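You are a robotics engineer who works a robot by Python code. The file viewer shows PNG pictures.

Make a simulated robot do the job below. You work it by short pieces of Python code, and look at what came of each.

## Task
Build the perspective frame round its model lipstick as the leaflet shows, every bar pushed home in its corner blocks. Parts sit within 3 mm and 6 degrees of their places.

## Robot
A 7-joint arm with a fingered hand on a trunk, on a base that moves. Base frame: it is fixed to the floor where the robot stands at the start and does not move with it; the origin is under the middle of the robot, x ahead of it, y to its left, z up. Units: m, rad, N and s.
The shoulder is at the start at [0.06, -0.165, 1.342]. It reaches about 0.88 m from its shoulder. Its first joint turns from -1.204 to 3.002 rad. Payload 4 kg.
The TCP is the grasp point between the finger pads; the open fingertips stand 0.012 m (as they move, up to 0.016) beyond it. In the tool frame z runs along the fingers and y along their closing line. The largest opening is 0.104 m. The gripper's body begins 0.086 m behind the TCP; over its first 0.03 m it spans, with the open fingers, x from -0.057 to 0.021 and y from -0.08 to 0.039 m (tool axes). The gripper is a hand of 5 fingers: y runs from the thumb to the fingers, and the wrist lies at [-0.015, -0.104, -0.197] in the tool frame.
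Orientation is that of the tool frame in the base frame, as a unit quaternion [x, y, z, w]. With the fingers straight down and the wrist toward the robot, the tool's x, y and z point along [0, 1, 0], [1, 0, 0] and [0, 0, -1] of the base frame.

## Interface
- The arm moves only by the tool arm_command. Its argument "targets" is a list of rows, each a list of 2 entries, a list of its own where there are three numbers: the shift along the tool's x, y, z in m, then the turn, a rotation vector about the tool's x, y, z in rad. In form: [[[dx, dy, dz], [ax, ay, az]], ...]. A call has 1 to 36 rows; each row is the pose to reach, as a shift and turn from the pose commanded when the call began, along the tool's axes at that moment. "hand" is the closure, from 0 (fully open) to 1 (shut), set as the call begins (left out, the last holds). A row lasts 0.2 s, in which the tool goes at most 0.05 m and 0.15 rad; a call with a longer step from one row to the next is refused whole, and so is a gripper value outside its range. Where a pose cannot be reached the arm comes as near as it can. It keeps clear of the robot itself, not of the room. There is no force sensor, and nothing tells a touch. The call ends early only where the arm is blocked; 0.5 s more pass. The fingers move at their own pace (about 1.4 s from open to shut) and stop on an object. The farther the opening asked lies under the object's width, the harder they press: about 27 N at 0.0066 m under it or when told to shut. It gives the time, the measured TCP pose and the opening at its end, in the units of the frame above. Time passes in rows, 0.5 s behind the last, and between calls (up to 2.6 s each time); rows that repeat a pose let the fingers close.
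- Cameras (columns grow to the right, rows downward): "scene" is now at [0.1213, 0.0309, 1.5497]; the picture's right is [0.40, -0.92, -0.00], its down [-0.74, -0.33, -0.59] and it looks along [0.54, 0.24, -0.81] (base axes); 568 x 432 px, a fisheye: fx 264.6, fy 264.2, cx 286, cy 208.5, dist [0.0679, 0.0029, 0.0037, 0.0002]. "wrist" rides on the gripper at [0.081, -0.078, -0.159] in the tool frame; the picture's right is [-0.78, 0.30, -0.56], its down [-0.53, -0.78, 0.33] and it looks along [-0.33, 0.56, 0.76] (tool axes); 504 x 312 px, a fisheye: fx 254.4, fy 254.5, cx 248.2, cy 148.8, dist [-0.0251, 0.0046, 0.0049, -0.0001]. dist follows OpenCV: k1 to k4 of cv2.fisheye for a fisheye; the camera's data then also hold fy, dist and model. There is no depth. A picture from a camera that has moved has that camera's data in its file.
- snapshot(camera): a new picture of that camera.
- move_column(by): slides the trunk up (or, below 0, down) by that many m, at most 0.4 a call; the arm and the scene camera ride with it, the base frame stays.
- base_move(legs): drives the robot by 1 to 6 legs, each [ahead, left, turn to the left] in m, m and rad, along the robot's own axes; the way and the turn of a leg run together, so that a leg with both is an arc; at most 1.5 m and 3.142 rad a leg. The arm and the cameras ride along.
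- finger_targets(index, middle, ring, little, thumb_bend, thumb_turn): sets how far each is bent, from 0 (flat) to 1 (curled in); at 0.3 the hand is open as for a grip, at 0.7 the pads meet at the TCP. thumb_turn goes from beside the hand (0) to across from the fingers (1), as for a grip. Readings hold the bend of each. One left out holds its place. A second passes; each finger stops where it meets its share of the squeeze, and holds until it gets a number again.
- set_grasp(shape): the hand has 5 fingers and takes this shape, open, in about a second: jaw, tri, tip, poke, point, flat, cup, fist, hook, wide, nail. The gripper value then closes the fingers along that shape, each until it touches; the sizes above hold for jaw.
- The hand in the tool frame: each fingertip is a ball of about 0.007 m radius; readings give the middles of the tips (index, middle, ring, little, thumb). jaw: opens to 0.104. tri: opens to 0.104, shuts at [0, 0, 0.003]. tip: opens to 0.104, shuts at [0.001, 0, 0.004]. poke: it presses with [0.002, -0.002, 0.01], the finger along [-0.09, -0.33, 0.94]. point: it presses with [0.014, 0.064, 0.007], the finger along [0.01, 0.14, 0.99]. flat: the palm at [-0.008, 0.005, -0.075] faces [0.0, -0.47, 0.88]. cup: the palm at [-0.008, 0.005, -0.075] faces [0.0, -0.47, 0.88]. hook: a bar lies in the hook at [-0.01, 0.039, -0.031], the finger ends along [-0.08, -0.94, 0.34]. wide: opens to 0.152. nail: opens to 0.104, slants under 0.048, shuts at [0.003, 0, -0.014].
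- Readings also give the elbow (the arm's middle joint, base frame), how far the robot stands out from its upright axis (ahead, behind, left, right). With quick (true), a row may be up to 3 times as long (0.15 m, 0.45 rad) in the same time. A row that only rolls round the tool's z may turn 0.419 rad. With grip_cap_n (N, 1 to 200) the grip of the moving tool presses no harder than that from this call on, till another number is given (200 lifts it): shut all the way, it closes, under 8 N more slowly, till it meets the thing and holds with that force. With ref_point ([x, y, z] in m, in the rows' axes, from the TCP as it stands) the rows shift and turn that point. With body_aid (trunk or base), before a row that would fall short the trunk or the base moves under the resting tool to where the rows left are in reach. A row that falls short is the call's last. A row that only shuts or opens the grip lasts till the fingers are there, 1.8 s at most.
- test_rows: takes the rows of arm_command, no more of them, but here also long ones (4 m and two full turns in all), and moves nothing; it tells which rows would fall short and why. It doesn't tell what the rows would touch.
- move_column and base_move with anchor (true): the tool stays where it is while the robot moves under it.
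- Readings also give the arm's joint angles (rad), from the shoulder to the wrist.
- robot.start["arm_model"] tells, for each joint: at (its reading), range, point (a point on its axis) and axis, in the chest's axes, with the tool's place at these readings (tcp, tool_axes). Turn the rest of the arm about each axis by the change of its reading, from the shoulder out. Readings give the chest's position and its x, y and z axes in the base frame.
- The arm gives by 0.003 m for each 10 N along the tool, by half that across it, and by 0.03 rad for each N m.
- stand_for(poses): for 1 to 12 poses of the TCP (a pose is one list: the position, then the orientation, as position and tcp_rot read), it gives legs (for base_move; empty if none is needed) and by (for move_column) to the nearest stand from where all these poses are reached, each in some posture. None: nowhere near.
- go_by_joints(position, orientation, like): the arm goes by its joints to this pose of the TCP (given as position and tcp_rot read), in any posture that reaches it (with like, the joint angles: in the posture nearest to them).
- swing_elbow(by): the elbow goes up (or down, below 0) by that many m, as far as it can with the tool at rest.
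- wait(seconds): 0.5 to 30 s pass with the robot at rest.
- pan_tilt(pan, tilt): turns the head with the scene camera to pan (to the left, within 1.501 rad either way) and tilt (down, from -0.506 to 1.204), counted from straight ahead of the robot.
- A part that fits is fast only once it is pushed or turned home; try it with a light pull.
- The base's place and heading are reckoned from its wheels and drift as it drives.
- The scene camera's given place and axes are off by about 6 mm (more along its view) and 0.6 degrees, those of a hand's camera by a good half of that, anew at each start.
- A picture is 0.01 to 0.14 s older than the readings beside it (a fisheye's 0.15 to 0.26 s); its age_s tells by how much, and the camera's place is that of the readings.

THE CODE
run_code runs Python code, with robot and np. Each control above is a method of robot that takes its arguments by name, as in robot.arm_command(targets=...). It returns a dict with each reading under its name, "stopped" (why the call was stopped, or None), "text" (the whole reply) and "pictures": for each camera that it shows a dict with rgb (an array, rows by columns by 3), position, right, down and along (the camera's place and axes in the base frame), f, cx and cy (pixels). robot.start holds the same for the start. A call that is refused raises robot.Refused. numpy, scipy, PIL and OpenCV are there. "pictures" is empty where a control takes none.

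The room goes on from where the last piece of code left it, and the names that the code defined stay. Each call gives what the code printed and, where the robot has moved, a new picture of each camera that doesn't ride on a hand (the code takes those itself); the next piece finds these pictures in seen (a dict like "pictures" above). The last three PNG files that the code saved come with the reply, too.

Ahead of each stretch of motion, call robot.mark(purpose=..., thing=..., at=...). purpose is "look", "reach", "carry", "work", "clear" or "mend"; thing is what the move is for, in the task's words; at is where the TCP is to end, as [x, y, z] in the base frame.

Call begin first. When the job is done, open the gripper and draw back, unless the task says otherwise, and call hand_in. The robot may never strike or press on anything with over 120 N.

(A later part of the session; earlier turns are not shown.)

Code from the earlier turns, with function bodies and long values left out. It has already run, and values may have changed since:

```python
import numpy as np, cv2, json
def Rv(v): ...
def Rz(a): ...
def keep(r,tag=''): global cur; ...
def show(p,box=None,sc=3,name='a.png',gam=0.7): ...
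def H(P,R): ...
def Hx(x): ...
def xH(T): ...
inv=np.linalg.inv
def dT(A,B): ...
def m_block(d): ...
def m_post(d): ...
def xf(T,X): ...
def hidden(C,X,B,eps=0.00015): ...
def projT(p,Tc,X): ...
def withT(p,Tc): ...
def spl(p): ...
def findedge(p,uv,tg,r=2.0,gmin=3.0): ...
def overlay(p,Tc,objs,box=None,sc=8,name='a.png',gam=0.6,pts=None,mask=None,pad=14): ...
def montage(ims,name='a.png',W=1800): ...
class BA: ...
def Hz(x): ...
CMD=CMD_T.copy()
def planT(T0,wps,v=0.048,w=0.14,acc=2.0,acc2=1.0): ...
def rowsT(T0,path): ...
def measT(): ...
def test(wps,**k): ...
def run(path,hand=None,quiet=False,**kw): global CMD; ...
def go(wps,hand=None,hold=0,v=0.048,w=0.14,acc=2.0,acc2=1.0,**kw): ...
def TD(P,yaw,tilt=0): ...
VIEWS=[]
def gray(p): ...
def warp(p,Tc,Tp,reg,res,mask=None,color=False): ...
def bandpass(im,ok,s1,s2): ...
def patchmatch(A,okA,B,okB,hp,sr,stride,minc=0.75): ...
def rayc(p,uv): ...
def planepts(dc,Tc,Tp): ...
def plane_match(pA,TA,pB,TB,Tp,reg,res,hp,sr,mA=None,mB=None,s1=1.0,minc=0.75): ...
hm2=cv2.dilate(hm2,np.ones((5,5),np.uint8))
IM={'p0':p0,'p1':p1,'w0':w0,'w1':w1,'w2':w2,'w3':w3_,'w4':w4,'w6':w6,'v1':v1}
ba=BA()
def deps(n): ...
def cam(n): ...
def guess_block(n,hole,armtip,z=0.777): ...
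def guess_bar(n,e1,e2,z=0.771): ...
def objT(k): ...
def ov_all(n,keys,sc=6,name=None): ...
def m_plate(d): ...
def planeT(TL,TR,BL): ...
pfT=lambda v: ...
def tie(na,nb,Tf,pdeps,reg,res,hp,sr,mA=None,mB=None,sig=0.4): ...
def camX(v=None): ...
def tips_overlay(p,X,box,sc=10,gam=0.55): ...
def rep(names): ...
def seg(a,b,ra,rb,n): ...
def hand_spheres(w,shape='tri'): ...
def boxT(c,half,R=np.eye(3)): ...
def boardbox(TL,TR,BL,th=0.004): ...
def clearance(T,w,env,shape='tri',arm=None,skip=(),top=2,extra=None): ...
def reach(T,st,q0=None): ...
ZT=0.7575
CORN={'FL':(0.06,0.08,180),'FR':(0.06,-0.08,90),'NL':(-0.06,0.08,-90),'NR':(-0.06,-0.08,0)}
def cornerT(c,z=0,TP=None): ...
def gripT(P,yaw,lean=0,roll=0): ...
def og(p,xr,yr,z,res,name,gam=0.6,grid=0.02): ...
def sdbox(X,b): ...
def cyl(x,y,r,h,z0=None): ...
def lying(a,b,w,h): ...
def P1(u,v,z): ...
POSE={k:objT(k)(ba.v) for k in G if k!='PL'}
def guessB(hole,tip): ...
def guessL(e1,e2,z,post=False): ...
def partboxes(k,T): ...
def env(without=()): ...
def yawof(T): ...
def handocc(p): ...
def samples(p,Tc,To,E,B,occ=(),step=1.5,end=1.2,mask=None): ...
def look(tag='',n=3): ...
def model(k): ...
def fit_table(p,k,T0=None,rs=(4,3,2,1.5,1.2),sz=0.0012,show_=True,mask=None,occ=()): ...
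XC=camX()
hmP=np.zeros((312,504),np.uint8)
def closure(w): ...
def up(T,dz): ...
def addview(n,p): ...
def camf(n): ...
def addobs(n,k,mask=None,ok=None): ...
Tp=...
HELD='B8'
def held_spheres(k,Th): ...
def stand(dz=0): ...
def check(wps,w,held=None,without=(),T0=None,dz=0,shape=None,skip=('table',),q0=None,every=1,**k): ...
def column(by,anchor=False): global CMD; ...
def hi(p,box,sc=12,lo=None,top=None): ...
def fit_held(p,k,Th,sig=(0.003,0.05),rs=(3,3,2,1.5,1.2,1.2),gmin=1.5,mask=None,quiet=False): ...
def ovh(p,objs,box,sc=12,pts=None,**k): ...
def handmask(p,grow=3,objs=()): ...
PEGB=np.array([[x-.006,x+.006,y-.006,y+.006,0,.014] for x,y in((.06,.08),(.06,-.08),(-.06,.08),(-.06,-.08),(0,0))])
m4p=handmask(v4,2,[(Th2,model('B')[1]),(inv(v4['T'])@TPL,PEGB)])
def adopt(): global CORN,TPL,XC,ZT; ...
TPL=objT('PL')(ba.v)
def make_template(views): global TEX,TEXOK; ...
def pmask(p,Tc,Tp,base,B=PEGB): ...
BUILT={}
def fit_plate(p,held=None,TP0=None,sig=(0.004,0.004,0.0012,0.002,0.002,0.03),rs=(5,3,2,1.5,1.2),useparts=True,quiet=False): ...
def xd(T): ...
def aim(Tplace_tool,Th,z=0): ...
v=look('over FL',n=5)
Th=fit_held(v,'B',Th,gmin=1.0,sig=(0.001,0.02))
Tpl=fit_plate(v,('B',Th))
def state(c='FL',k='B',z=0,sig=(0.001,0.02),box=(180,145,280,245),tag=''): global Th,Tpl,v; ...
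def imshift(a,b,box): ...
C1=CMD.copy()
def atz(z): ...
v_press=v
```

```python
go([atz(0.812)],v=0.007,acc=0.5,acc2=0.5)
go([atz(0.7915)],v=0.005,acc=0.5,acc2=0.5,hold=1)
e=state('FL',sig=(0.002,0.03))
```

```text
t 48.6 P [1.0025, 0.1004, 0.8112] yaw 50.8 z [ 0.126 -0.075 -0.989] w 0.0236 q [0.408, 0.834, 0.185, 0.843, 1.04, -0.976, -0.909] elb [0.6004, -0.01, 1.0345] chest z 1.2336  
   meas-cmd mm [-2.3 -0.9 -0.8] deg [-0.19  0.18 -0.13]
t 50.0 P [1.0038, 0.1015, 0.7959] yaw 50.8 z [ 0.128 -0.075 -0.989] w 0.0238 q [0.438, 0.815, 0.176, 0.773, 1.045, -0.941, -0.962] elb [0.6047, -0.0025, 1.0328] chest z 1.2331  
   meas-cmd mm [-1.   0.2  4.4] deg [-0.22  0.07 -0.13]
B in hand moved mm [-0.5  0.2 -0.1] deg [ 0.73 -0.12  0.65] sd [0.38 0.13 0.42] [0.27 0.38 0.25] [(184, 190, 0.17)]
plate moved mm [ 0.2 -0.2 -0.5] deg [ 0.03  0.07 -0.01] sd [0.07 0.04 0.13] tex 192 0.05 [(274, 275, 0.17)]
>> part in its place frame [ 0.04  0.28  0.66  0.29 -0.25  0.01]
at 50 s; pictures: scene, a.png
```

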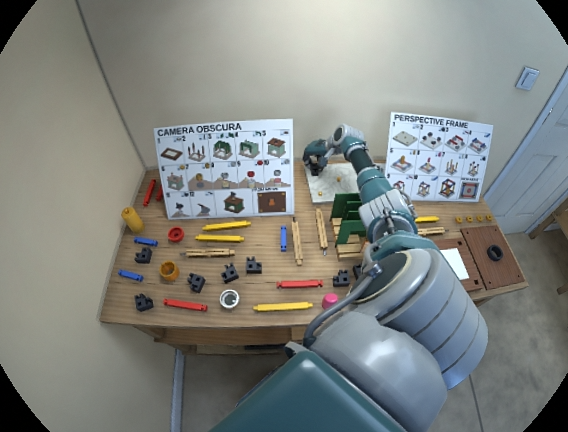

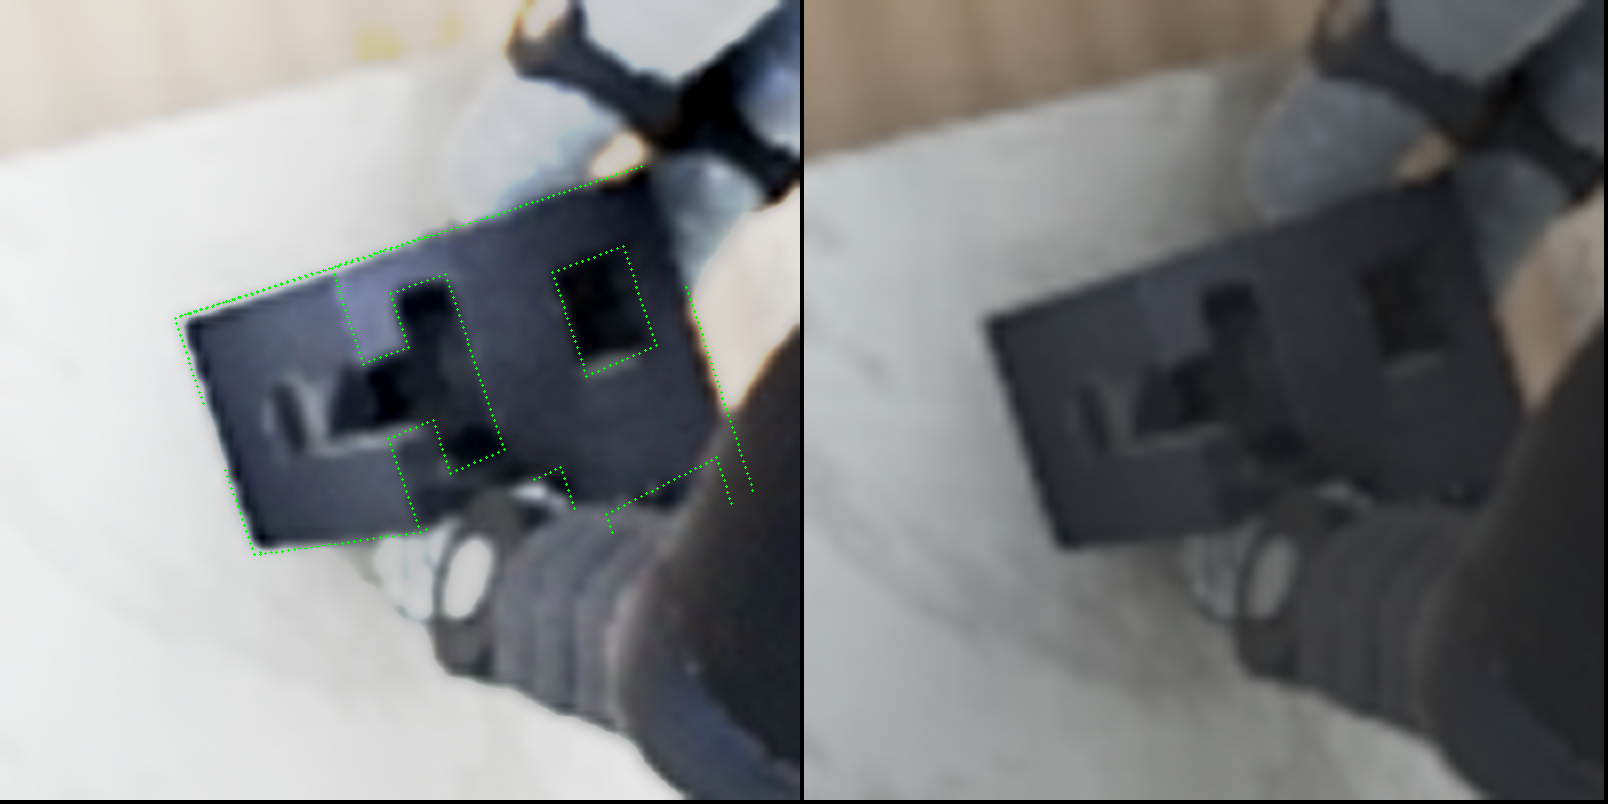

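```python
def release(w,dz,rows=2):
    T=up(CMD,dz); return run([CMD@Hx(xH(inv(CMD)@T)*(i+1)/rows) for i in range(rows)]+[T],hand=closure(w))
def built(k,T,TP=None):
    BUILT[k]=T; POSE[k]=TPL@T
robot.mark(purpose='clear',thing='corner block on the far left peg',at=up(CMD,0.05)[:3,3].tolist())
release(0.05,0.0055); print(cur['fingertips'])
built('BFL',cornerT('FL',0,np.eye(4)))
for k in ('B3','B4','B5','R1'): POSE[k]=objT(k)(ba.v)
GR=gripT([0,0.009,0.019],-90,8); Tg=POSE['B3']@GR
wps=[(up(CMD,0.05),0.035),H([0.93,0.07,0.955],CMD[:3,:3]),TD([0.74,0.10,0.955],30,0),H([0.60,0.36,0.88],Tg[:3,:3]),(up(Tg,0.035),0.03)]
q=check(wps,0.054); test(wps); check([Tg],0.054,T0=up(Tg,0.035),without=['B3'],q0=q,v=0.01)
Tgt=cornerT('FR')@GR; check([Tgt],0.054,T0=up(Tgt,0.1),q0=reach(Tgt,stand())[0],skip=('table','plate'))
```

```text
t 51.1 P [1.0008, 0.1006, 0.7962] yaw 51.0 z [ 0.125 -0.076 -0.989] w 0.0473 q [0.421, 0.815, 0.18, 0.798, 1.044, -0.948, -0.946] elb [0.6002, -0.0056, 1.029] chest z 1.2338  
   meas-cmd mm [-4.  -0.7 -0.8] deg [-0.3   0.23  0.01]
[[0.0071, 0.0339, 0.0039], [-0.0087, 0.0318, 0.0041], [-0.0253, -0.0062, -0.0629], [-0.0373, -0.0063, -0.068], [-0.0015, -0.0319, 0.0026]]
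0:7 BFLa/tip | 1:11 BFLa/tip | 2:38 BFLa/tip | 3:63 back/curled | 4:59 CO/finger | 5:54 CO/finger | 6:57 CO/finger | 7:54 green/tip | 8:53 green/tip | 9:56 green/tip | 10:72 green/tip | 11:90 green/curled | 12:113 mirror/upper | 13:102 mirror/upper | 14:61 pink/upper !22 | 15:67 pink/upper !15 | 16:79 B4a/tip | 17:64 B4a/tip | 18:47 B3a/tip | 19:29 B3b/tip | 20:22 B3b/tip | 21:20 B3a/tip | joint margin 0.02 [ 0.14 -0.23 -0.37  1.73 -0.87 -1.86  1.1 ]
22 rows: ok
0:33 R1a/tip | 1:29 R1a/tip | 2:23 R1a/tip | 3:18 R1a/tip | 4:13 R1a/tip | 5:11 R1a/tip | 6:10 R1a/tip | joint margin 0.15 [ 0.12 -0.21 -0.38  1.66 -0.83 -1.79  1.18]
0:25 back/finger | 1:25 back/finger | 2:25 back/finger | 3:25 back/finger | 4:25 back/finger | 5:25 back/finger | joint margin 0.70 [ 0.28  0.92  0.26  0.74  0.67 -0.8  -0.14]
at 51 s; pictures: scene
```

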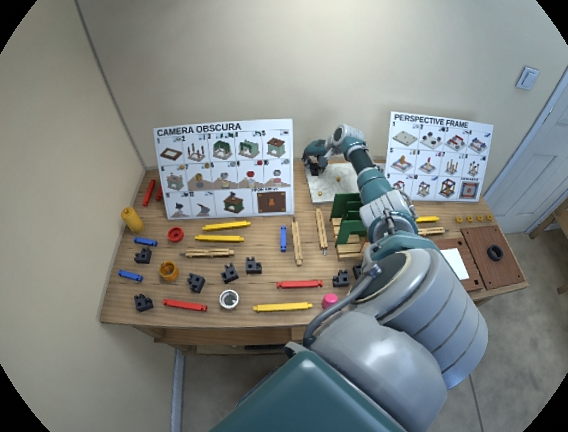

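```python
robot.mark(purpose='reach',thing='corner block for the far right peg',at=Tg[:3,3].tolist())
wps=[(up(CMD,0.05),0.035),H([0.93,0.07,0.955],CMD[:3,:3]),TD([0.76,0.10,0.955],38,0),TD([0.65,0.30,0.89],20,0),H([0.585,0.43,0.845],Tg[:3,:3]),(up(Tg,0.033),0.025)]
q=check(wps,0.054)
def pre(k,GR,rs=(6,4,3,2,1.5,1.2)):
    global v,Tp,Tg
    v=look('pre '+k); Tp=fit_table(v,k,rs=rs); Tg=CMD@Tp@GR; print('to go',dT(Tg,CMD).round(1)); show(v,name='b.png',sc=2); return Tg
if test(wps):
    go(wps,hand=closure(0.054),hold=1); pre('B3',GR)
```

```text
0:7 BFLa/tip | 1:12 BFLa/tip | 2:39 BFLa/tip | 3:64 CO/palm | 4:58 CO/finger | 5:53 CO/finger | 6:57 CO/finger | 7:53 green/tip | 8:52 green/tip | 9:60 green/tip | 10:85 green/curled | 11:109 green/curled | 12:115 mirror/upper | 13:101 B5a/tip | 14:82 pink/upper | 15:54 pink/upper | 16:47 pink/upper | 17:60 B3a/tip !5 | 18:45 B3a/tip | 19:29 B3b/tip | 20:21 B3a/tip | 21:18 B3a/tip | joint margin 0.02 [ 0.18 -0.14 -0.46  1.73 -0.75 -1.93  1.18]
22 rows: ok
t 56.6 P [0.5605, 0.436, 0.8102] yaw -14.0 z [-0.034 -0.135 -0.99 ] w 0.0547 q [0.23, -0.037, -0.553, 1.744, -0.623, -2.009, 1.265] elb [0.395, 0.175, 0.9033] chest z 1.2331  
   meas-cmd mm [-0.9 -1.2  0.3] deg [-0.01 -0.    0.16]
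B3 moved mm [0.8 0.8 0.5] deg [ 0.01  0.02 -0.38] sd [0.21 0.41 0.56] [(111, 268, 0.12)]
to go [  2.4   2.5 -31.6   0.   -0.1  -0.4]
at 57 s; pictures: scene, a.png, b.png
```

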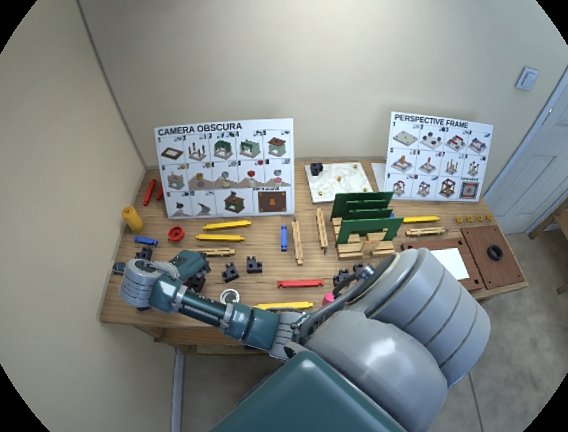

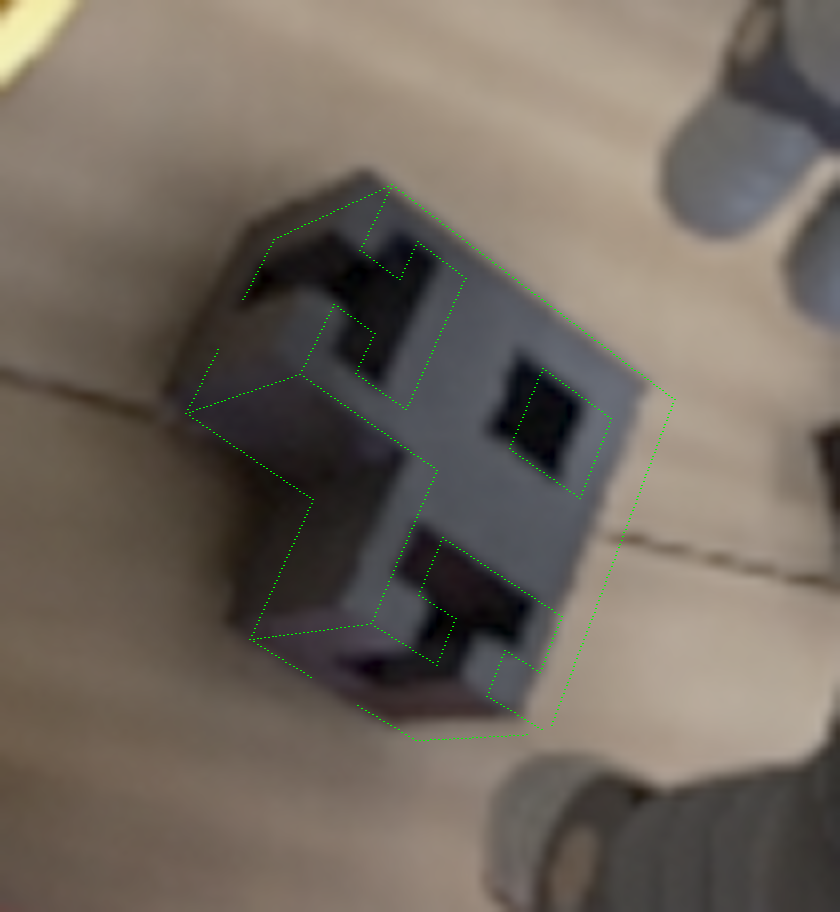

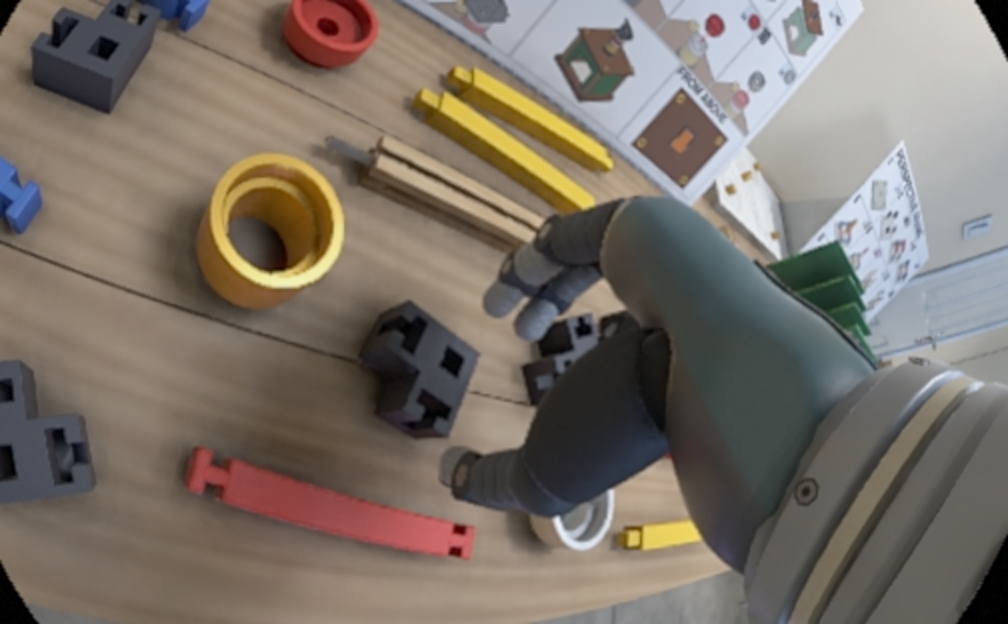

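```python
def grads(p):
    if 'gx' not in p:
        im=cv2.GaussianBlur(p['avg'],(0,0),0.6); p['gx']=cv2.Sobel(im,cv2.CV_32F,1,0)/8; p['gy']=cv2.Sobel(im,cv2.CV_32F,0,1)/8
    return p['gx'],p['gy']
def coarse(p,Tc,T0,E,B,rng=0.008,yaws=(-6,-3,0,3,6),mask=None,occ=()):
    gx,gy=grads(p); best=None; c0=T0[:3,3]
    for a in yaws:
        T=H(c0,Rz(a)@T0[:3,:3]); I,Tt,uv,tg=samples(p,Tc,T,E,B,occ,step=2,mask=mask)
        if len(I)<10: continue
        X=xf(T,E[I,0]*(1-Tt[:,None])+E[I,1]*Tt[:,None]); Jx=(projT(p,Tc,X+[1e-3,0,0])-uv)*1e3; Jy=(projT(p,Tc,X+[0,1e-3,0])-uv)*1e3
        g=np.arange(-rng,rng+1e-9,0.0006); DX,DY=[a_.ravel() for a_ in np.meshgrid(g,g)]
        U=(uv[None]+DX[:,None,None]*Jx[None]+DY[:,None,None]*Jy[None]).astype(np.float32)
        d=cv2.remap(gx,U[...,0],U[...,1],cv2.INTER_LINEAR)*(-tg[None,:,1:2])+cv2.remap(gy,U[...,0],U[...,1],cv2.INTER_LINEAR)*tg[None,:,0:1]
        sc=np.sqrt(np.linalg.norm(d,axis=2)).mean(1); j=sc.argmax()
        if best is None or sc[j]>best[0]: best=(sc[j],H(c0+[DX[j],DY[j],0],T[:3,:3]))
    return best[1]
def fit_table(p,k,T0=None,rs=(2,1.5,1.2,1.2),sz=0.0012,show_=True,mask=None,occ=(),rng=0.009,yaws=(-6,-3,0,3,6)):
    Ta=POSE[k] if T0 is None else T0; Tc=p['T']@XC; E,B=model(k); mask=hmP if mask is None else mask
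    T0=coarse(p,Tc,Ta,E,B,rng,yaws,mask,occ)
    b=BA(); b.add('o',np.zeros(6),[0.01,0.01,sz,0.002,0.002,0.2])
    f=lambda v:H(T0[:3,3]+v['o'][:3],Rv(v['o'][3:])@T0[:3,:3])
    b.edge(p,['o'],lambda v:Tc,f,lambda v:(E,B),mask=mask,occ=(lambda v:occ),gmin=2); b.solve(rs); T=f(b.v)
    print(k,'moved',dT(T,Ta).round(1),'sd',(b.sd('o')[:3]*1000).round(2),b.stats())
    p.setdefault('seen',{})[k]=T
    if show_: overlay(p,Tc,[(T,E,B)],sc=7,name='a.png',pad=20)
    return inv(p['T'])@T
v5=v
for k in ('R1','B1','Y1','Y2','B2'):
    try: fit_table(v,k,show_=False,rng=0.012,yaws=np.arange(-12,13,3))
    except Exception as e: print(k,e)
Tp=fit_table(v,'B3'); Tg=CMD@Tp@GR; print('to go',dT(Tg,CMD).round(1))
overlay(v,v['T']@XC,[(T,*model(k)) for k,T in v['seen'].items()],box=(0,0,330,312),sc=4,name='b.png');
```

```text
R1 moved [ 1.7  5.1  1.5  0.  -0.  -0.2] sd [0.07 0.11 0.28] [(223, 223, 0.3)]
B1 moved [ 2.5 -0.1  1.  -0.  -0.  -0.7] sd [0.26 0.17 0.35] [(237, 238, 0.09)]
Y1 moved [ 2.5  1.6  1.1 -0.  -0.   0.2] sd [0.78 0.44 0.59] [(201, 210, 0.17)]
Y2 moved [ 3.4  0.1  0.8  0.  -0.  -1.2] sd [0.8  0.36 0.71] [(206, 209, 0.18)]
B2 moved [ 0.2 -3.   1.2 -0.1 -0.  -1.9] sd [0.07 0.1  0.48] [(183, 186, 0.23)]
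B3 moved [ 1.8  4.2  0.5  0.   0.  -0.5] sd [0.14 0.22 0.34] [(249, 270, 0.13)]
to go [  3.4   5.9 -31.6   0.   -0.1  -0.5]
at 57 s; pictures: a.png, b.png
```

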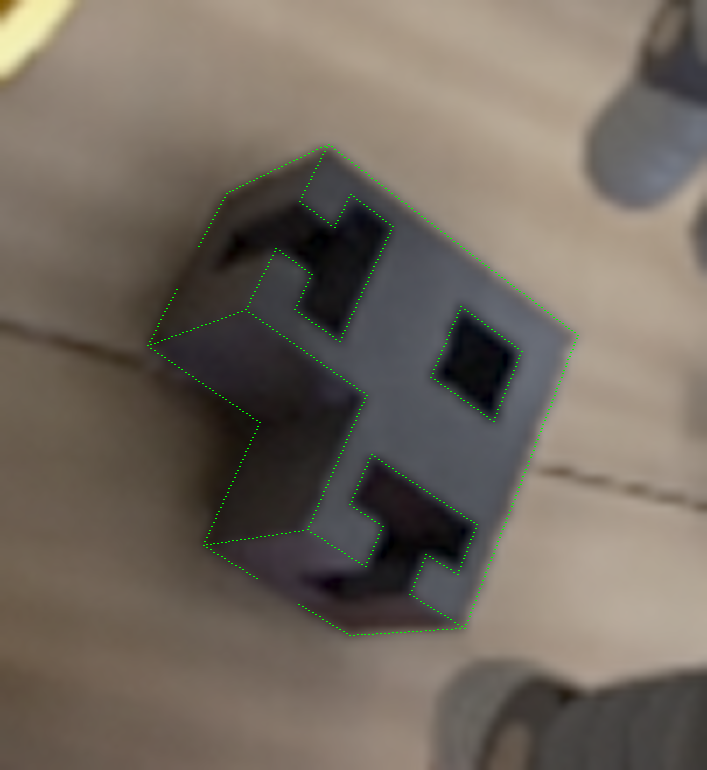

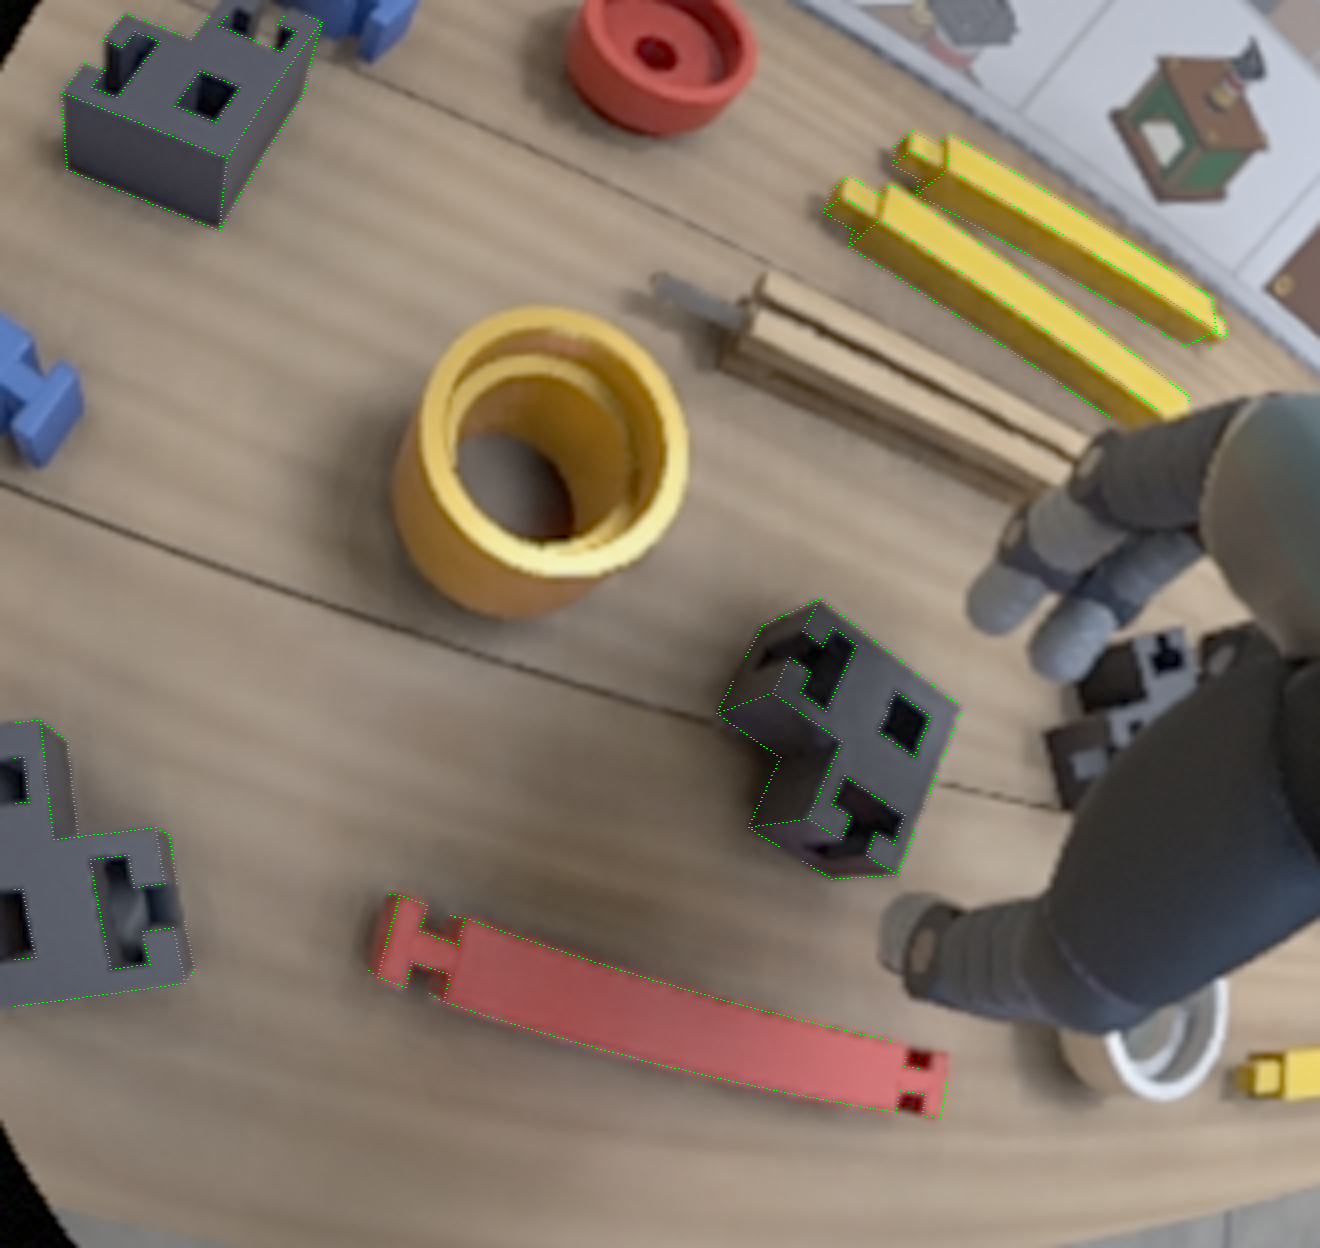

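```python
for k,T in v5['seen'].items():
    POSE[k]=T.copy(); POSE[k][2,3]=ZT+(0.008 if k[0]=='Y' else 0)
def grab(k,Tg,GR,sig=(0.002,0.03),dz=0.016,**kw):
    global v,Th,HELD
    if not test([(up(Tg,dz),0.012),(Tg,0.012)]): raise Exception('reach')
    go([(up(Tg,dz),0.012),(Tg,0.012)],acc=1,acc2=1)
    run([CMD],hand=1.0,**kw); print(cur['fingertips'])
    v=look('grip '+k); Th=fit_table(v,k,T0=v['T']@inv(GR),rng=0.004,yaws=(-4,-2,0,2,4)); print('grip vs plan',xd(Th@GR)); HELD=k; POSE.pop(k); return Th
grab('B3',Tg,GR)
Tgt=cornerT('FR')@inv(Th)
wps=[(up(CMD,0.035),0.025),TD([0.65,0.30,0.89],15,0),H([0.76,0.10,0.955],Tgt[:3,:3]),H([0.93,0.0,0.955],Tgt[:3,:3]),up(Tgt,0.07),(up(Tgt,0.018),0.025)]
q=check(wps,0.04,('B',Th)); test(wps)
```

```text
6 rows: ok
t 57.9 P [0.5608, 0.4406, 0.7783] yaw -14.6 z [-0.037 -0.137 -0.99 ] w 0.0547 q [0.237, -0.021, -0.576, 1.644, -0.574, -1.944, 1.356] elb [0.4012, 0.1686, 0.9045] chest z 1.2332  
   meas-cmd mm [-4.  -2.4  0. ] deg [-0.19  0.21  0.09]
t 59.2 P [0.5608, 0.4406, 0.7787] yaw -14.6 z [-0.039 -0.136 -0.99 ] w 0.0368 q [0.237, -0.021, -0.576, 1.644, -0.574, -1.944, 1.356] elb [0.4012, 0.1686, 0.9045] chest z 1.2332  
   meas-cmd mm [-4.  -2.4  0.4] deg [-0.1   0.28  0.08]
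[[0.0081, 0.023, 0.0037], [-0.009, 0.0244, 0.0037], [-0.0253, -0.0068, -0.0567], [-0.0358, -0.0076, -0.0629], [0.0, -0.0263, 0.0032]]
B3 moved [-1.2 -0.6  0.3  0.  -0.   0.2] sd [0.18 0.29 0.35] [(220, 275, 0.2)]
grip vs plan [-0.93 -1.06 -0.14 -0.03  0.03 -0.19]
0:19 R1a/tip | 1:27 R1a/tip | 2:43 B4b/tip | 3:39 B4b/held | 4:51 B4a/held | 5:58 pink/upper | 6:76 pink/upper | 7:95 lensB/upper | 8:109 mirror/upper | 9:90 green/curled | 10:73 green/held | 11:52 green/held | 12:45 green/held | 13:51 green/held | 14:71 green/tip | 15:95 green/tip | 16:76 PF/curled | 17:53 PF/curled | 18:40 PF/curled | 19:29 back/finger | 20:27 back/finger | 21:23 plate/held | 22:20 plate/held | joint margin 0.03 [ 0.29  0.94  0.26  0.76  0.68 -0.83 -0.12]
23 rows: ok
at 59 s; pictures: scene, a.png
```

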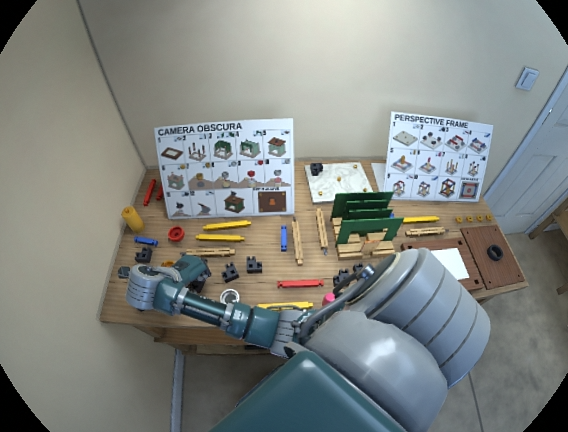

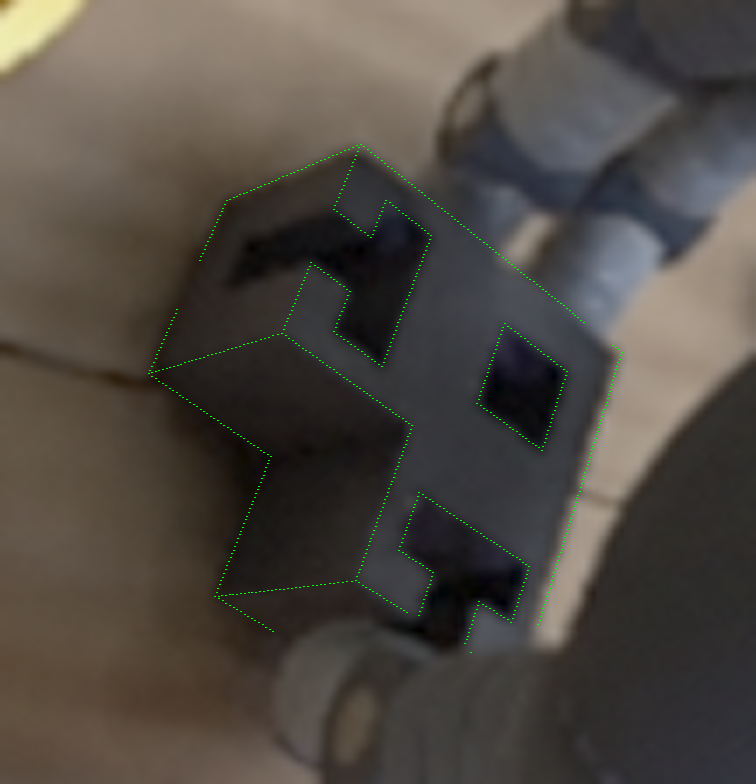

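```python
robot.mark(purpose='carry',thing='corner block to the far right peg',at=Tgt[:3,3].tolist())
go(wps,hold=1); print(cur['fingertips'])
e=state('FR',sig=(0.003,0.05)); show(v,name='b.png',sc=2)
```

```text
t 65.2 P [1.0182, -0.0547, 0.813] yaw 7.1 z [ 0.016 -0.142 -0.99 ] w 0.0314 q [0.267, 0.922, 0.3, 0.819, 0.632, -0.866, -0.103] elb [0.5919, -0.0512, 1.041] chest z 1.2324  
   meas-cmd mm [-2.3 -1.3  0.2] deg [-0.18  0.08 -0.28]
[[0.0081, 0.023, 0.0037], [-0.009, 0.0244, 0.0037], [-0.0247, -0.004, -0.0656], [-0.0373, -0.0063, -0.071], [0.0001, -0.0264, 0.0025]]
B in hand moved mm [ 0.4 -0.8  0.1] deg [ 0.28 -0.96 -0.44] sd [0.21 0.22 0.33] [0.32 0.31 0.29] [(248, 273, 0.16)]
plate moved mm [-0.1 -0.3  1. ] deg [-0.07  0.13 -0.14] sd [0.04 0.04 0.08] tex 374 0.17 [(263, 263, 0.16), (313, 323, 0.27)]
>> part in its place frame [-0.45  1.74 16.28  0.29 -0.85 -0.55]
at 65 s; pictures: scene, a.png, b.png
```

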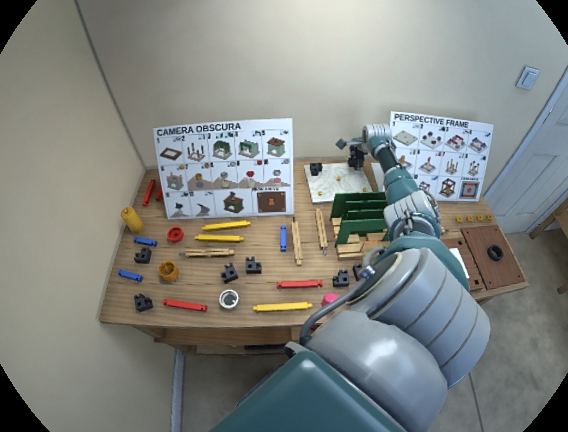

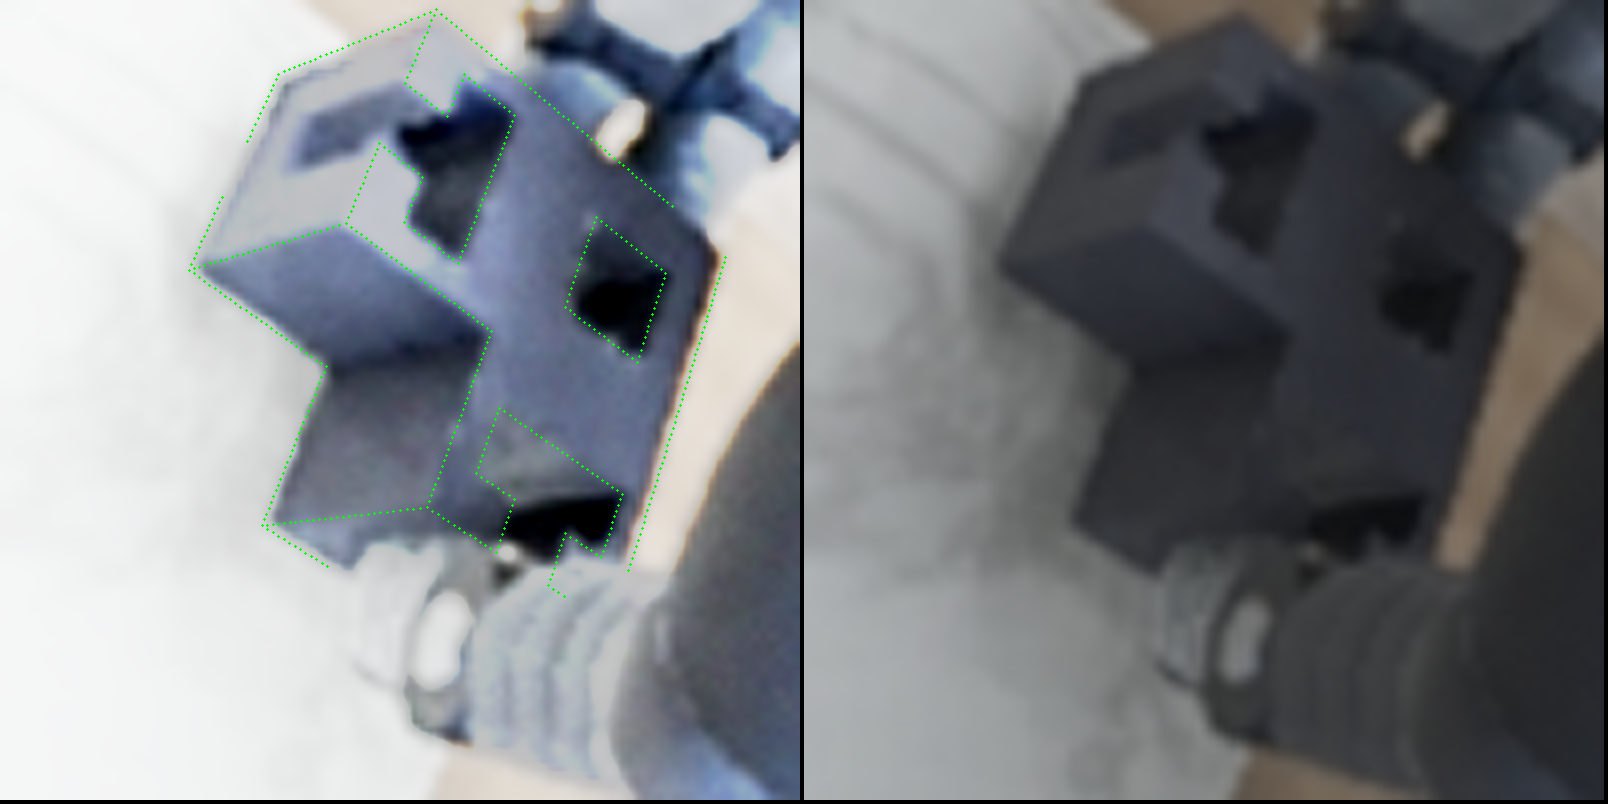

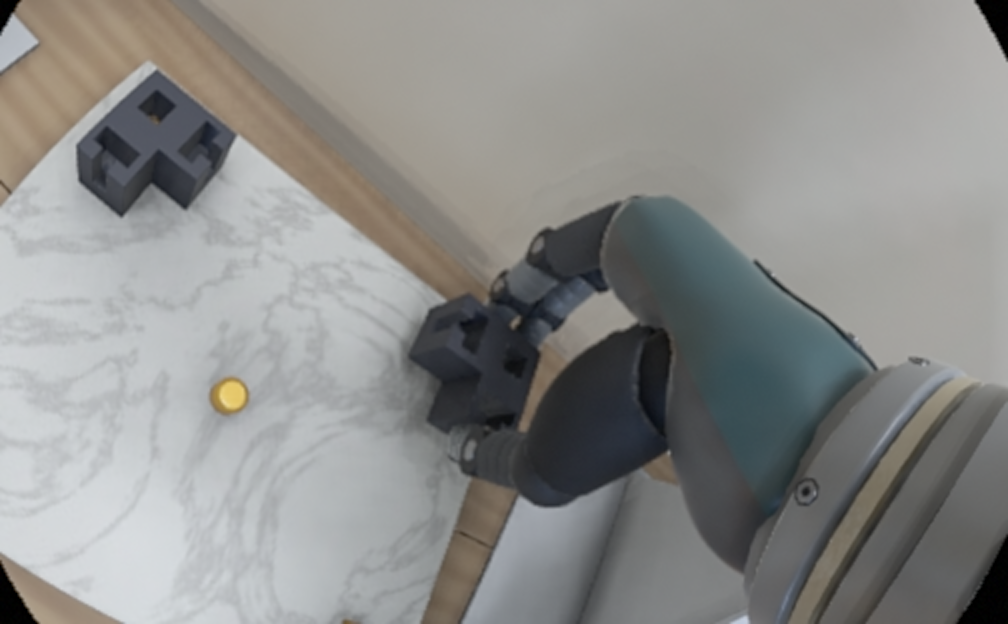

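```python
v6=v; addview('v6',v6); addview('v5',v5)
ba.add('oBFL',[0,0,0,0],[0.0005,0.0005,0.0003,0.03])
def onplate(c,z=0): 
    def f(v):
        a,b=v['dP'][3:5]/1000; sx,sy,an=np.sign(CORN[c][0]),np.sign(CORN[c][1]),CORN[c][2]; return objT('PL')(v)@H([sx*a,sy*b,z],Rz(an))@Hz(v['oB'+c])
    return f
m6=handmask(v6,2,[(Th,model('B')[1])])
ba.edge(v6,deps('v6')+['oPL','zt','dP','dB','oBFL'],camf('v6'),onplate('FL'),lambda v:m_block(v['dB']),mask=m6)
ba.edge(v6,deps('v6')+['oPL','zt','dP'],camf('v6'),objT('PL'),lambda v:m_plate(v['dP']),mask=m6,sel=list(range(8)),occ=lambda v:[(onplate('FL')(v),model('B')[1])])
m6p=handmask(v6,2,[(Th,model('B')[1]),(Tpl,PEGB),(Tpl@BUILT['BFL'],model('B')[1])])
for nb,m in (('w3',hm2),('w4',hm2),('v4',m4p)): tie('v6',nb,objT('PL'),['oPL','zt','dP'],(-0.089,0.089,-0.109,0.109),0.0007,14,7,m6p,m)
for k in ('B1','B2','Y1','Y2'):
    T=v5['seen'][k]; ba.add('o'+k,[T[0,3],T[1,3],np.arctan2(T[1,0],T[0,0]) if k[0]=='B' else np.arctan2(T[1,2],T[0,2])],[0.01,0.01,0.2]); addobs('v5',k)
ba.v['cv5'][:]=0
for k in ('B3','R1'):
    T=v5['seen'][k]; ba.add('o'+k+'_',[T[0,3],T[1,3],np.arctan2(T[1,0],T[0,0])],[0.01,0.01,0.2]); addobs('v5',k+'_')
ba.solve(rs=(3,2,1.5,1.2)); print(ba.stats()[-8:])
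rep(['Xw','cv4','cv5','cv6','zt','dB','dR','dY','dP','oPL','oBFL','bias'])
montage([overlay(v6,camf('v6')(ba.v),[(onplate('FL')(ba.v),*m_block(ba.v['dB']))],sc=10,name=None)],'a.png')
```

```text
v6 w3 107
v6 w4 135
v6 v4 57
[(318, 325, 0.09), (263, 263, 0.06), (236, 241, 0.07), (186, 189, 0.18), (200, 210, 0.14), (204, 209, 0.14), (240, 270, 0.13), (226, 226, 0.27)]
Xw [-1.2  2.9 -0.9] [-0.11 -0.12  0.12] [0.7 0.6 1.1]
cv4 [0.2 0.  0.5] [ 0.04  0.07 -0.06] [0.4 0.5 0.4]
cv5 [-0.4  0.1  0.4] [-0.02 -0.04  0.  ] [0.5 0.6 0.5]
cv6 [-0.3 -0.1  0.3] [ 0.03 -0.04  0.03] [0.4 0.4 0.4]
zt [0.758] [0.0012]
dB [11.87 29.92 17.61 24.52  8.4   3.44  5.23 25.47] [0.03 0.05 0.05 0.06 0.04 0.04 0.03 0.1 ]
dR [61.45  7.79  5.08  7.32  2.79  7.71 14.84] [0.1  0.05 0.11 0.11 0.07 0.08 0.2 ]
dY [64.42  7.76 11.93  4.46] [0.2  0.05 0.18 0.08]
dP [ 89.75 109.67  18.38  59.94  79.98   4.82  11.9 ] [0.13 0.15 0.35 0.1  0.1  0.04 0.2 ]
oPL [0.9584 0.018  0.1324] [0.0007 0.0006 0.0015]
oBFL [-0.0004 -0.0001  0.0001  0.004 ] [0.0002 0.0001 0.0002 0.0022]
bias [0.0456] [0.0146]
at 65 s; pictures: a.png
```

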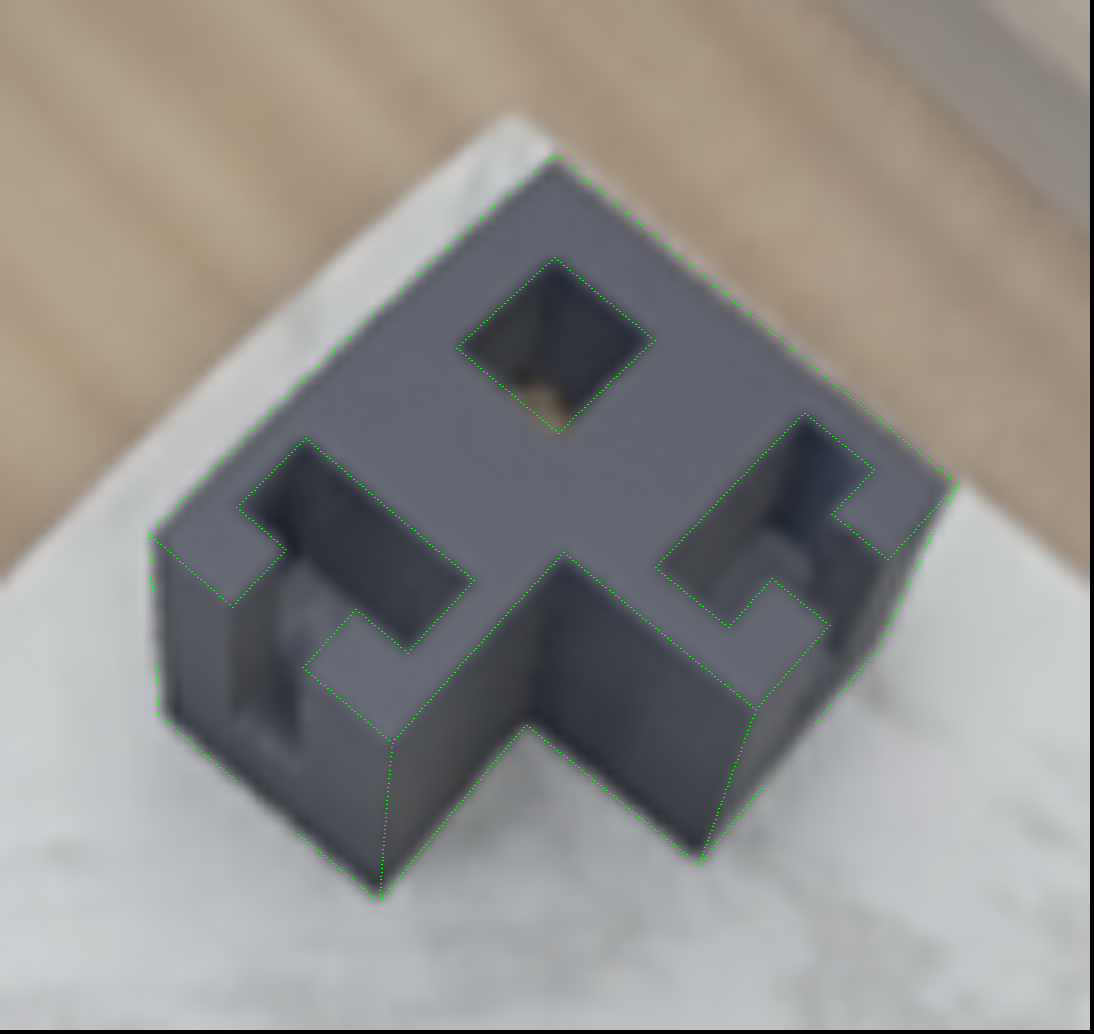

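```python
adopt(); TPL=objT('PL')(ba.v)
TV=[(IM[n],camf(n)(ba.v),TPL,pmask(IM[n],camf(n)(ba.v),TPL,m)) for n,m in (('w3',hm2),('w4',hm2),('v4',m4p),('v6',m6p))]
make_template(TV)
built('BFL',cornerT('FL',0,np.eye(4))@Hz([-0.0003,0,0,0.004]))
for k in ('B1','B2','Y1','Y2'): POSE[k]=objT(k)(ba.v)
POSE['R1']=objT('R1_')(ba.v)
v=v6; Th=fit_held(v,'B',Th,gmin=1.0,sig=(0.002,0.03)); Tpl=fit_plate(v,('B',Th)); print(xd(inv(cornerT('FR',0,Tpl))@Th))
robot.mark(purpose='work',thing='press the corner block onto the far right peg',at=aim(cornerT('FR',0,Tpl),Th,0)[:3,3].tolist())
go([aim(cornerT('FR',0,Tpl),Th,0.0135)],v=0.003,w=0.02,acc=0.5,acc2=0.5,hold=1); e=state('FR')
```

```text
B in hand moved mm [-0.4 -0.3 -0.6] deg [-0.11  0.24 -0.03] sd [0.21 0.22 0.32] [0.32 0.3  0.29] [(251, 275, 0.17)]
plate moved mm [-0.1 -0.3  0.5] deg [-0.03  0.04 -0.02] sd [0.04 0.04 0.07] tex 437 0.03 [(263, 263, 0.09), (318, 326, 0.14)]
[-0.86  1.48 15.78  0.27 -0.56 -0.66]
t 65.9 P [1.0195, -0.0531, 0.8111] yaw 8.1 z [ 0.023 -0.147 -0.989] w 0.0314 q [0.271, 0.92, 0.295, 0.813, 0.634, -0.853, -0.119] elb [0.5917, -0.0516, 1.0454] chest z 1.2324  
   meas-cmd mm [-2.2 -0.9  0.6] deg [ 0.04  0.14 -0.03]
B in hand moved mm [0. 0. 0.] deg [0.05 0.03 0.02] sd [0.2  0.21 0.31] [0.31 0.3  0.28] [(253, 276, 0.16)]
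plate moved mm [ 0.9 -0.1 -1. ] deg [-0.16 -0.02  0.25] sd [0.04 0.04 0.07] tex 416 0.06 [(263, 263, 0.11), (321, 327, 0.11)]
>> part in its place frame [-0.6   0.82 15.57  0.14 -0.23 -0.03]
at 66 s; pictures: scene, a.png
```

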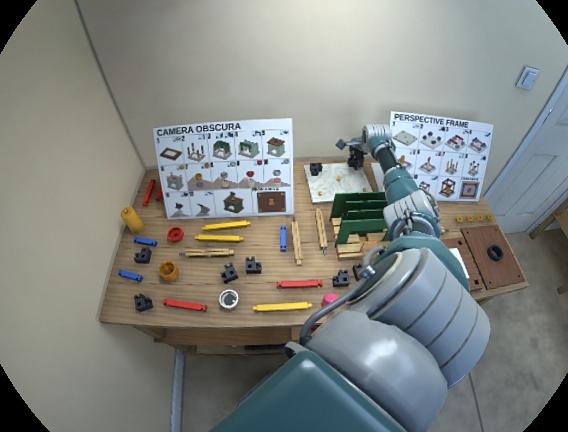

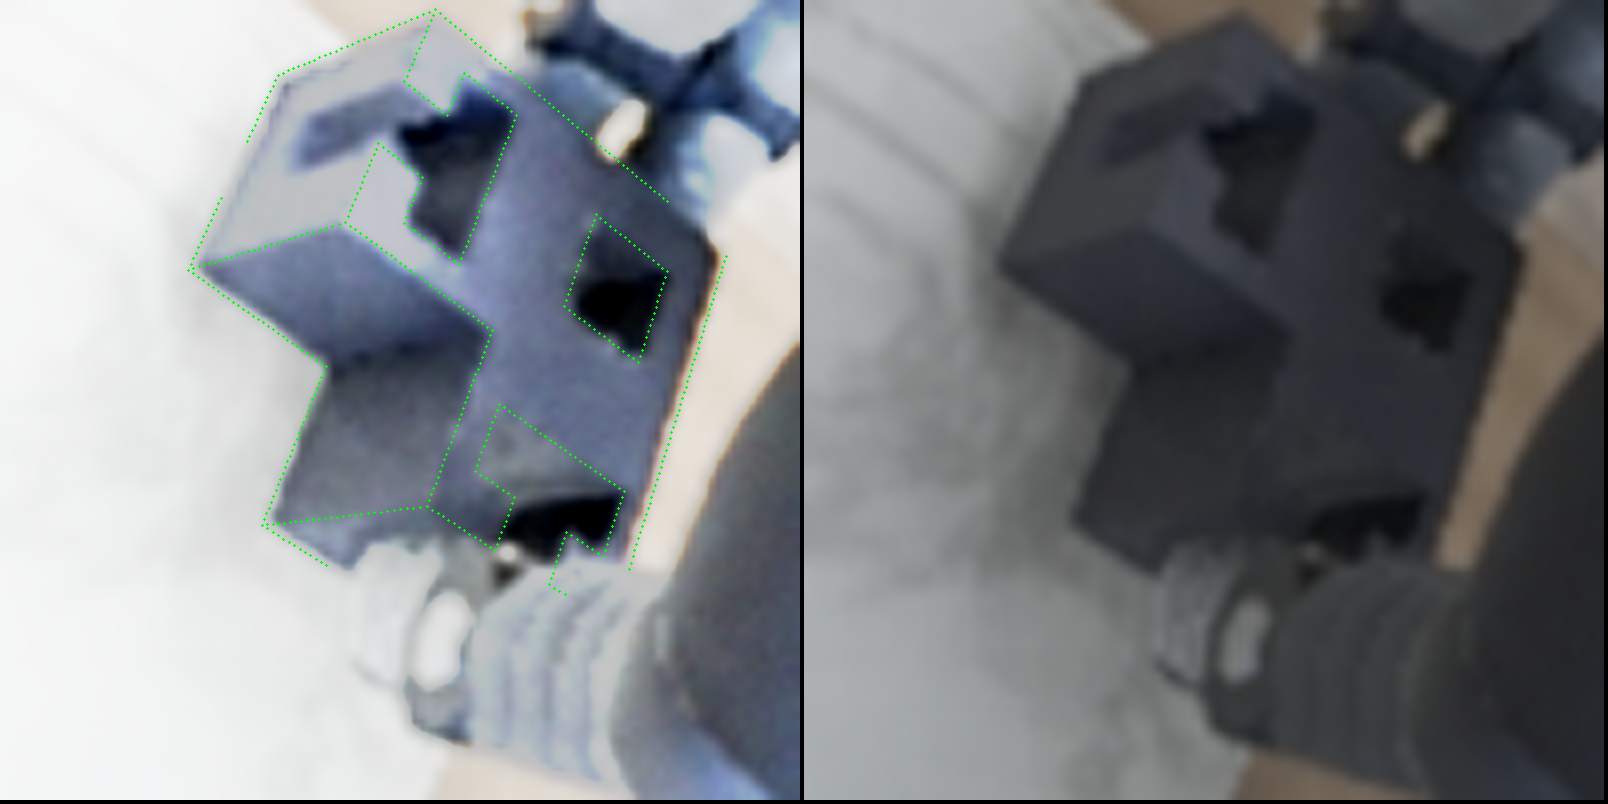

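```python
def insert(Tq,zin,zmid,v1=0.003,v2=0.004):
    go([(aim(Tq,Th,zin),v1),(aim(Tq,Th,zmid),v2)],w=0.02,acc=0.5,acc2=0.5,hold=1)
insert(cornerT('FR',0,Tpl),0.0125,0.005); e=state('FR')
if e[2]<8.5:
    go([up(CMD,-e[2]/1000-0.005)],v=0.004,acc=0.5,acc2=0.5,hold=1); e=state('FR',sig=(0.002,0.03))
```

```text
t 67.1 P [1.0193, -0.054, 0.7988] yaw 8.1 z [ 0.025 -0.148 -0.989] w 0.0314 q [0.286, 0.909, 0.284, 0.778, 0.632, -0.824, -0.134] elb [0.59, -0.045, 1.0422] chest z 1.2324  
   meas-cmd mm [-3.1 -2.5 -1.1] deg [ 0.17  0.22 -0.05]
B in hand moved mm [-0.5 -0.1  0. ] deg [-0.29  0.88  0.26] sd [0.2  0.22 0.32] [0.31 0.31 0.27] [(250, 275, 0.18)]
plate moved mm [-0.4 -0.  -1.2] deg [ 0.08 -0.01  0.01] sd [0.04 0.04 0.07] tex 349 0.08 [(221, 221, 0.09), (333, 345, 0.12)]
>> part in its place frame [-0.26 -0.56  4.87 -0.27  0.89  0.45]
t 68.2 P [1.0207, -0.0537, 0.7956] yaw 7.9 z [ 0.027 -0.148 -0.989] w 0.0314 q [0.316, 0.902, 0.272, 0.737, 0.63, -0.801, -0.152] elb [0.5963, -0.0396, 1.0417] chest z 1.2326  
   meas-cmd mm [-1.7 -2.2  5.6] deg [ 0.18  0.05 -0.2 ]
B in hand moved mm [-0.1  0.1  0.4] deg [ 0.39 -0.76  0.19] sd [0.21 0.23 0.34] [0.33 0.31 0.29] [(258, 274, 0.18)]
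plate moved mm [ 1.1 -0.1  0. ] deg [ 0.07 -0.02  0.01] sd [0.04 0.04 0.06] tex 337 0.07 [(216, 216, 0.1), (342, 356, 0.13)]
>> part in its place frame [-0.31 -0.64 -0.09 -0.04  0.14  0.54]
at 68 s; pictures: scene, a.png
```

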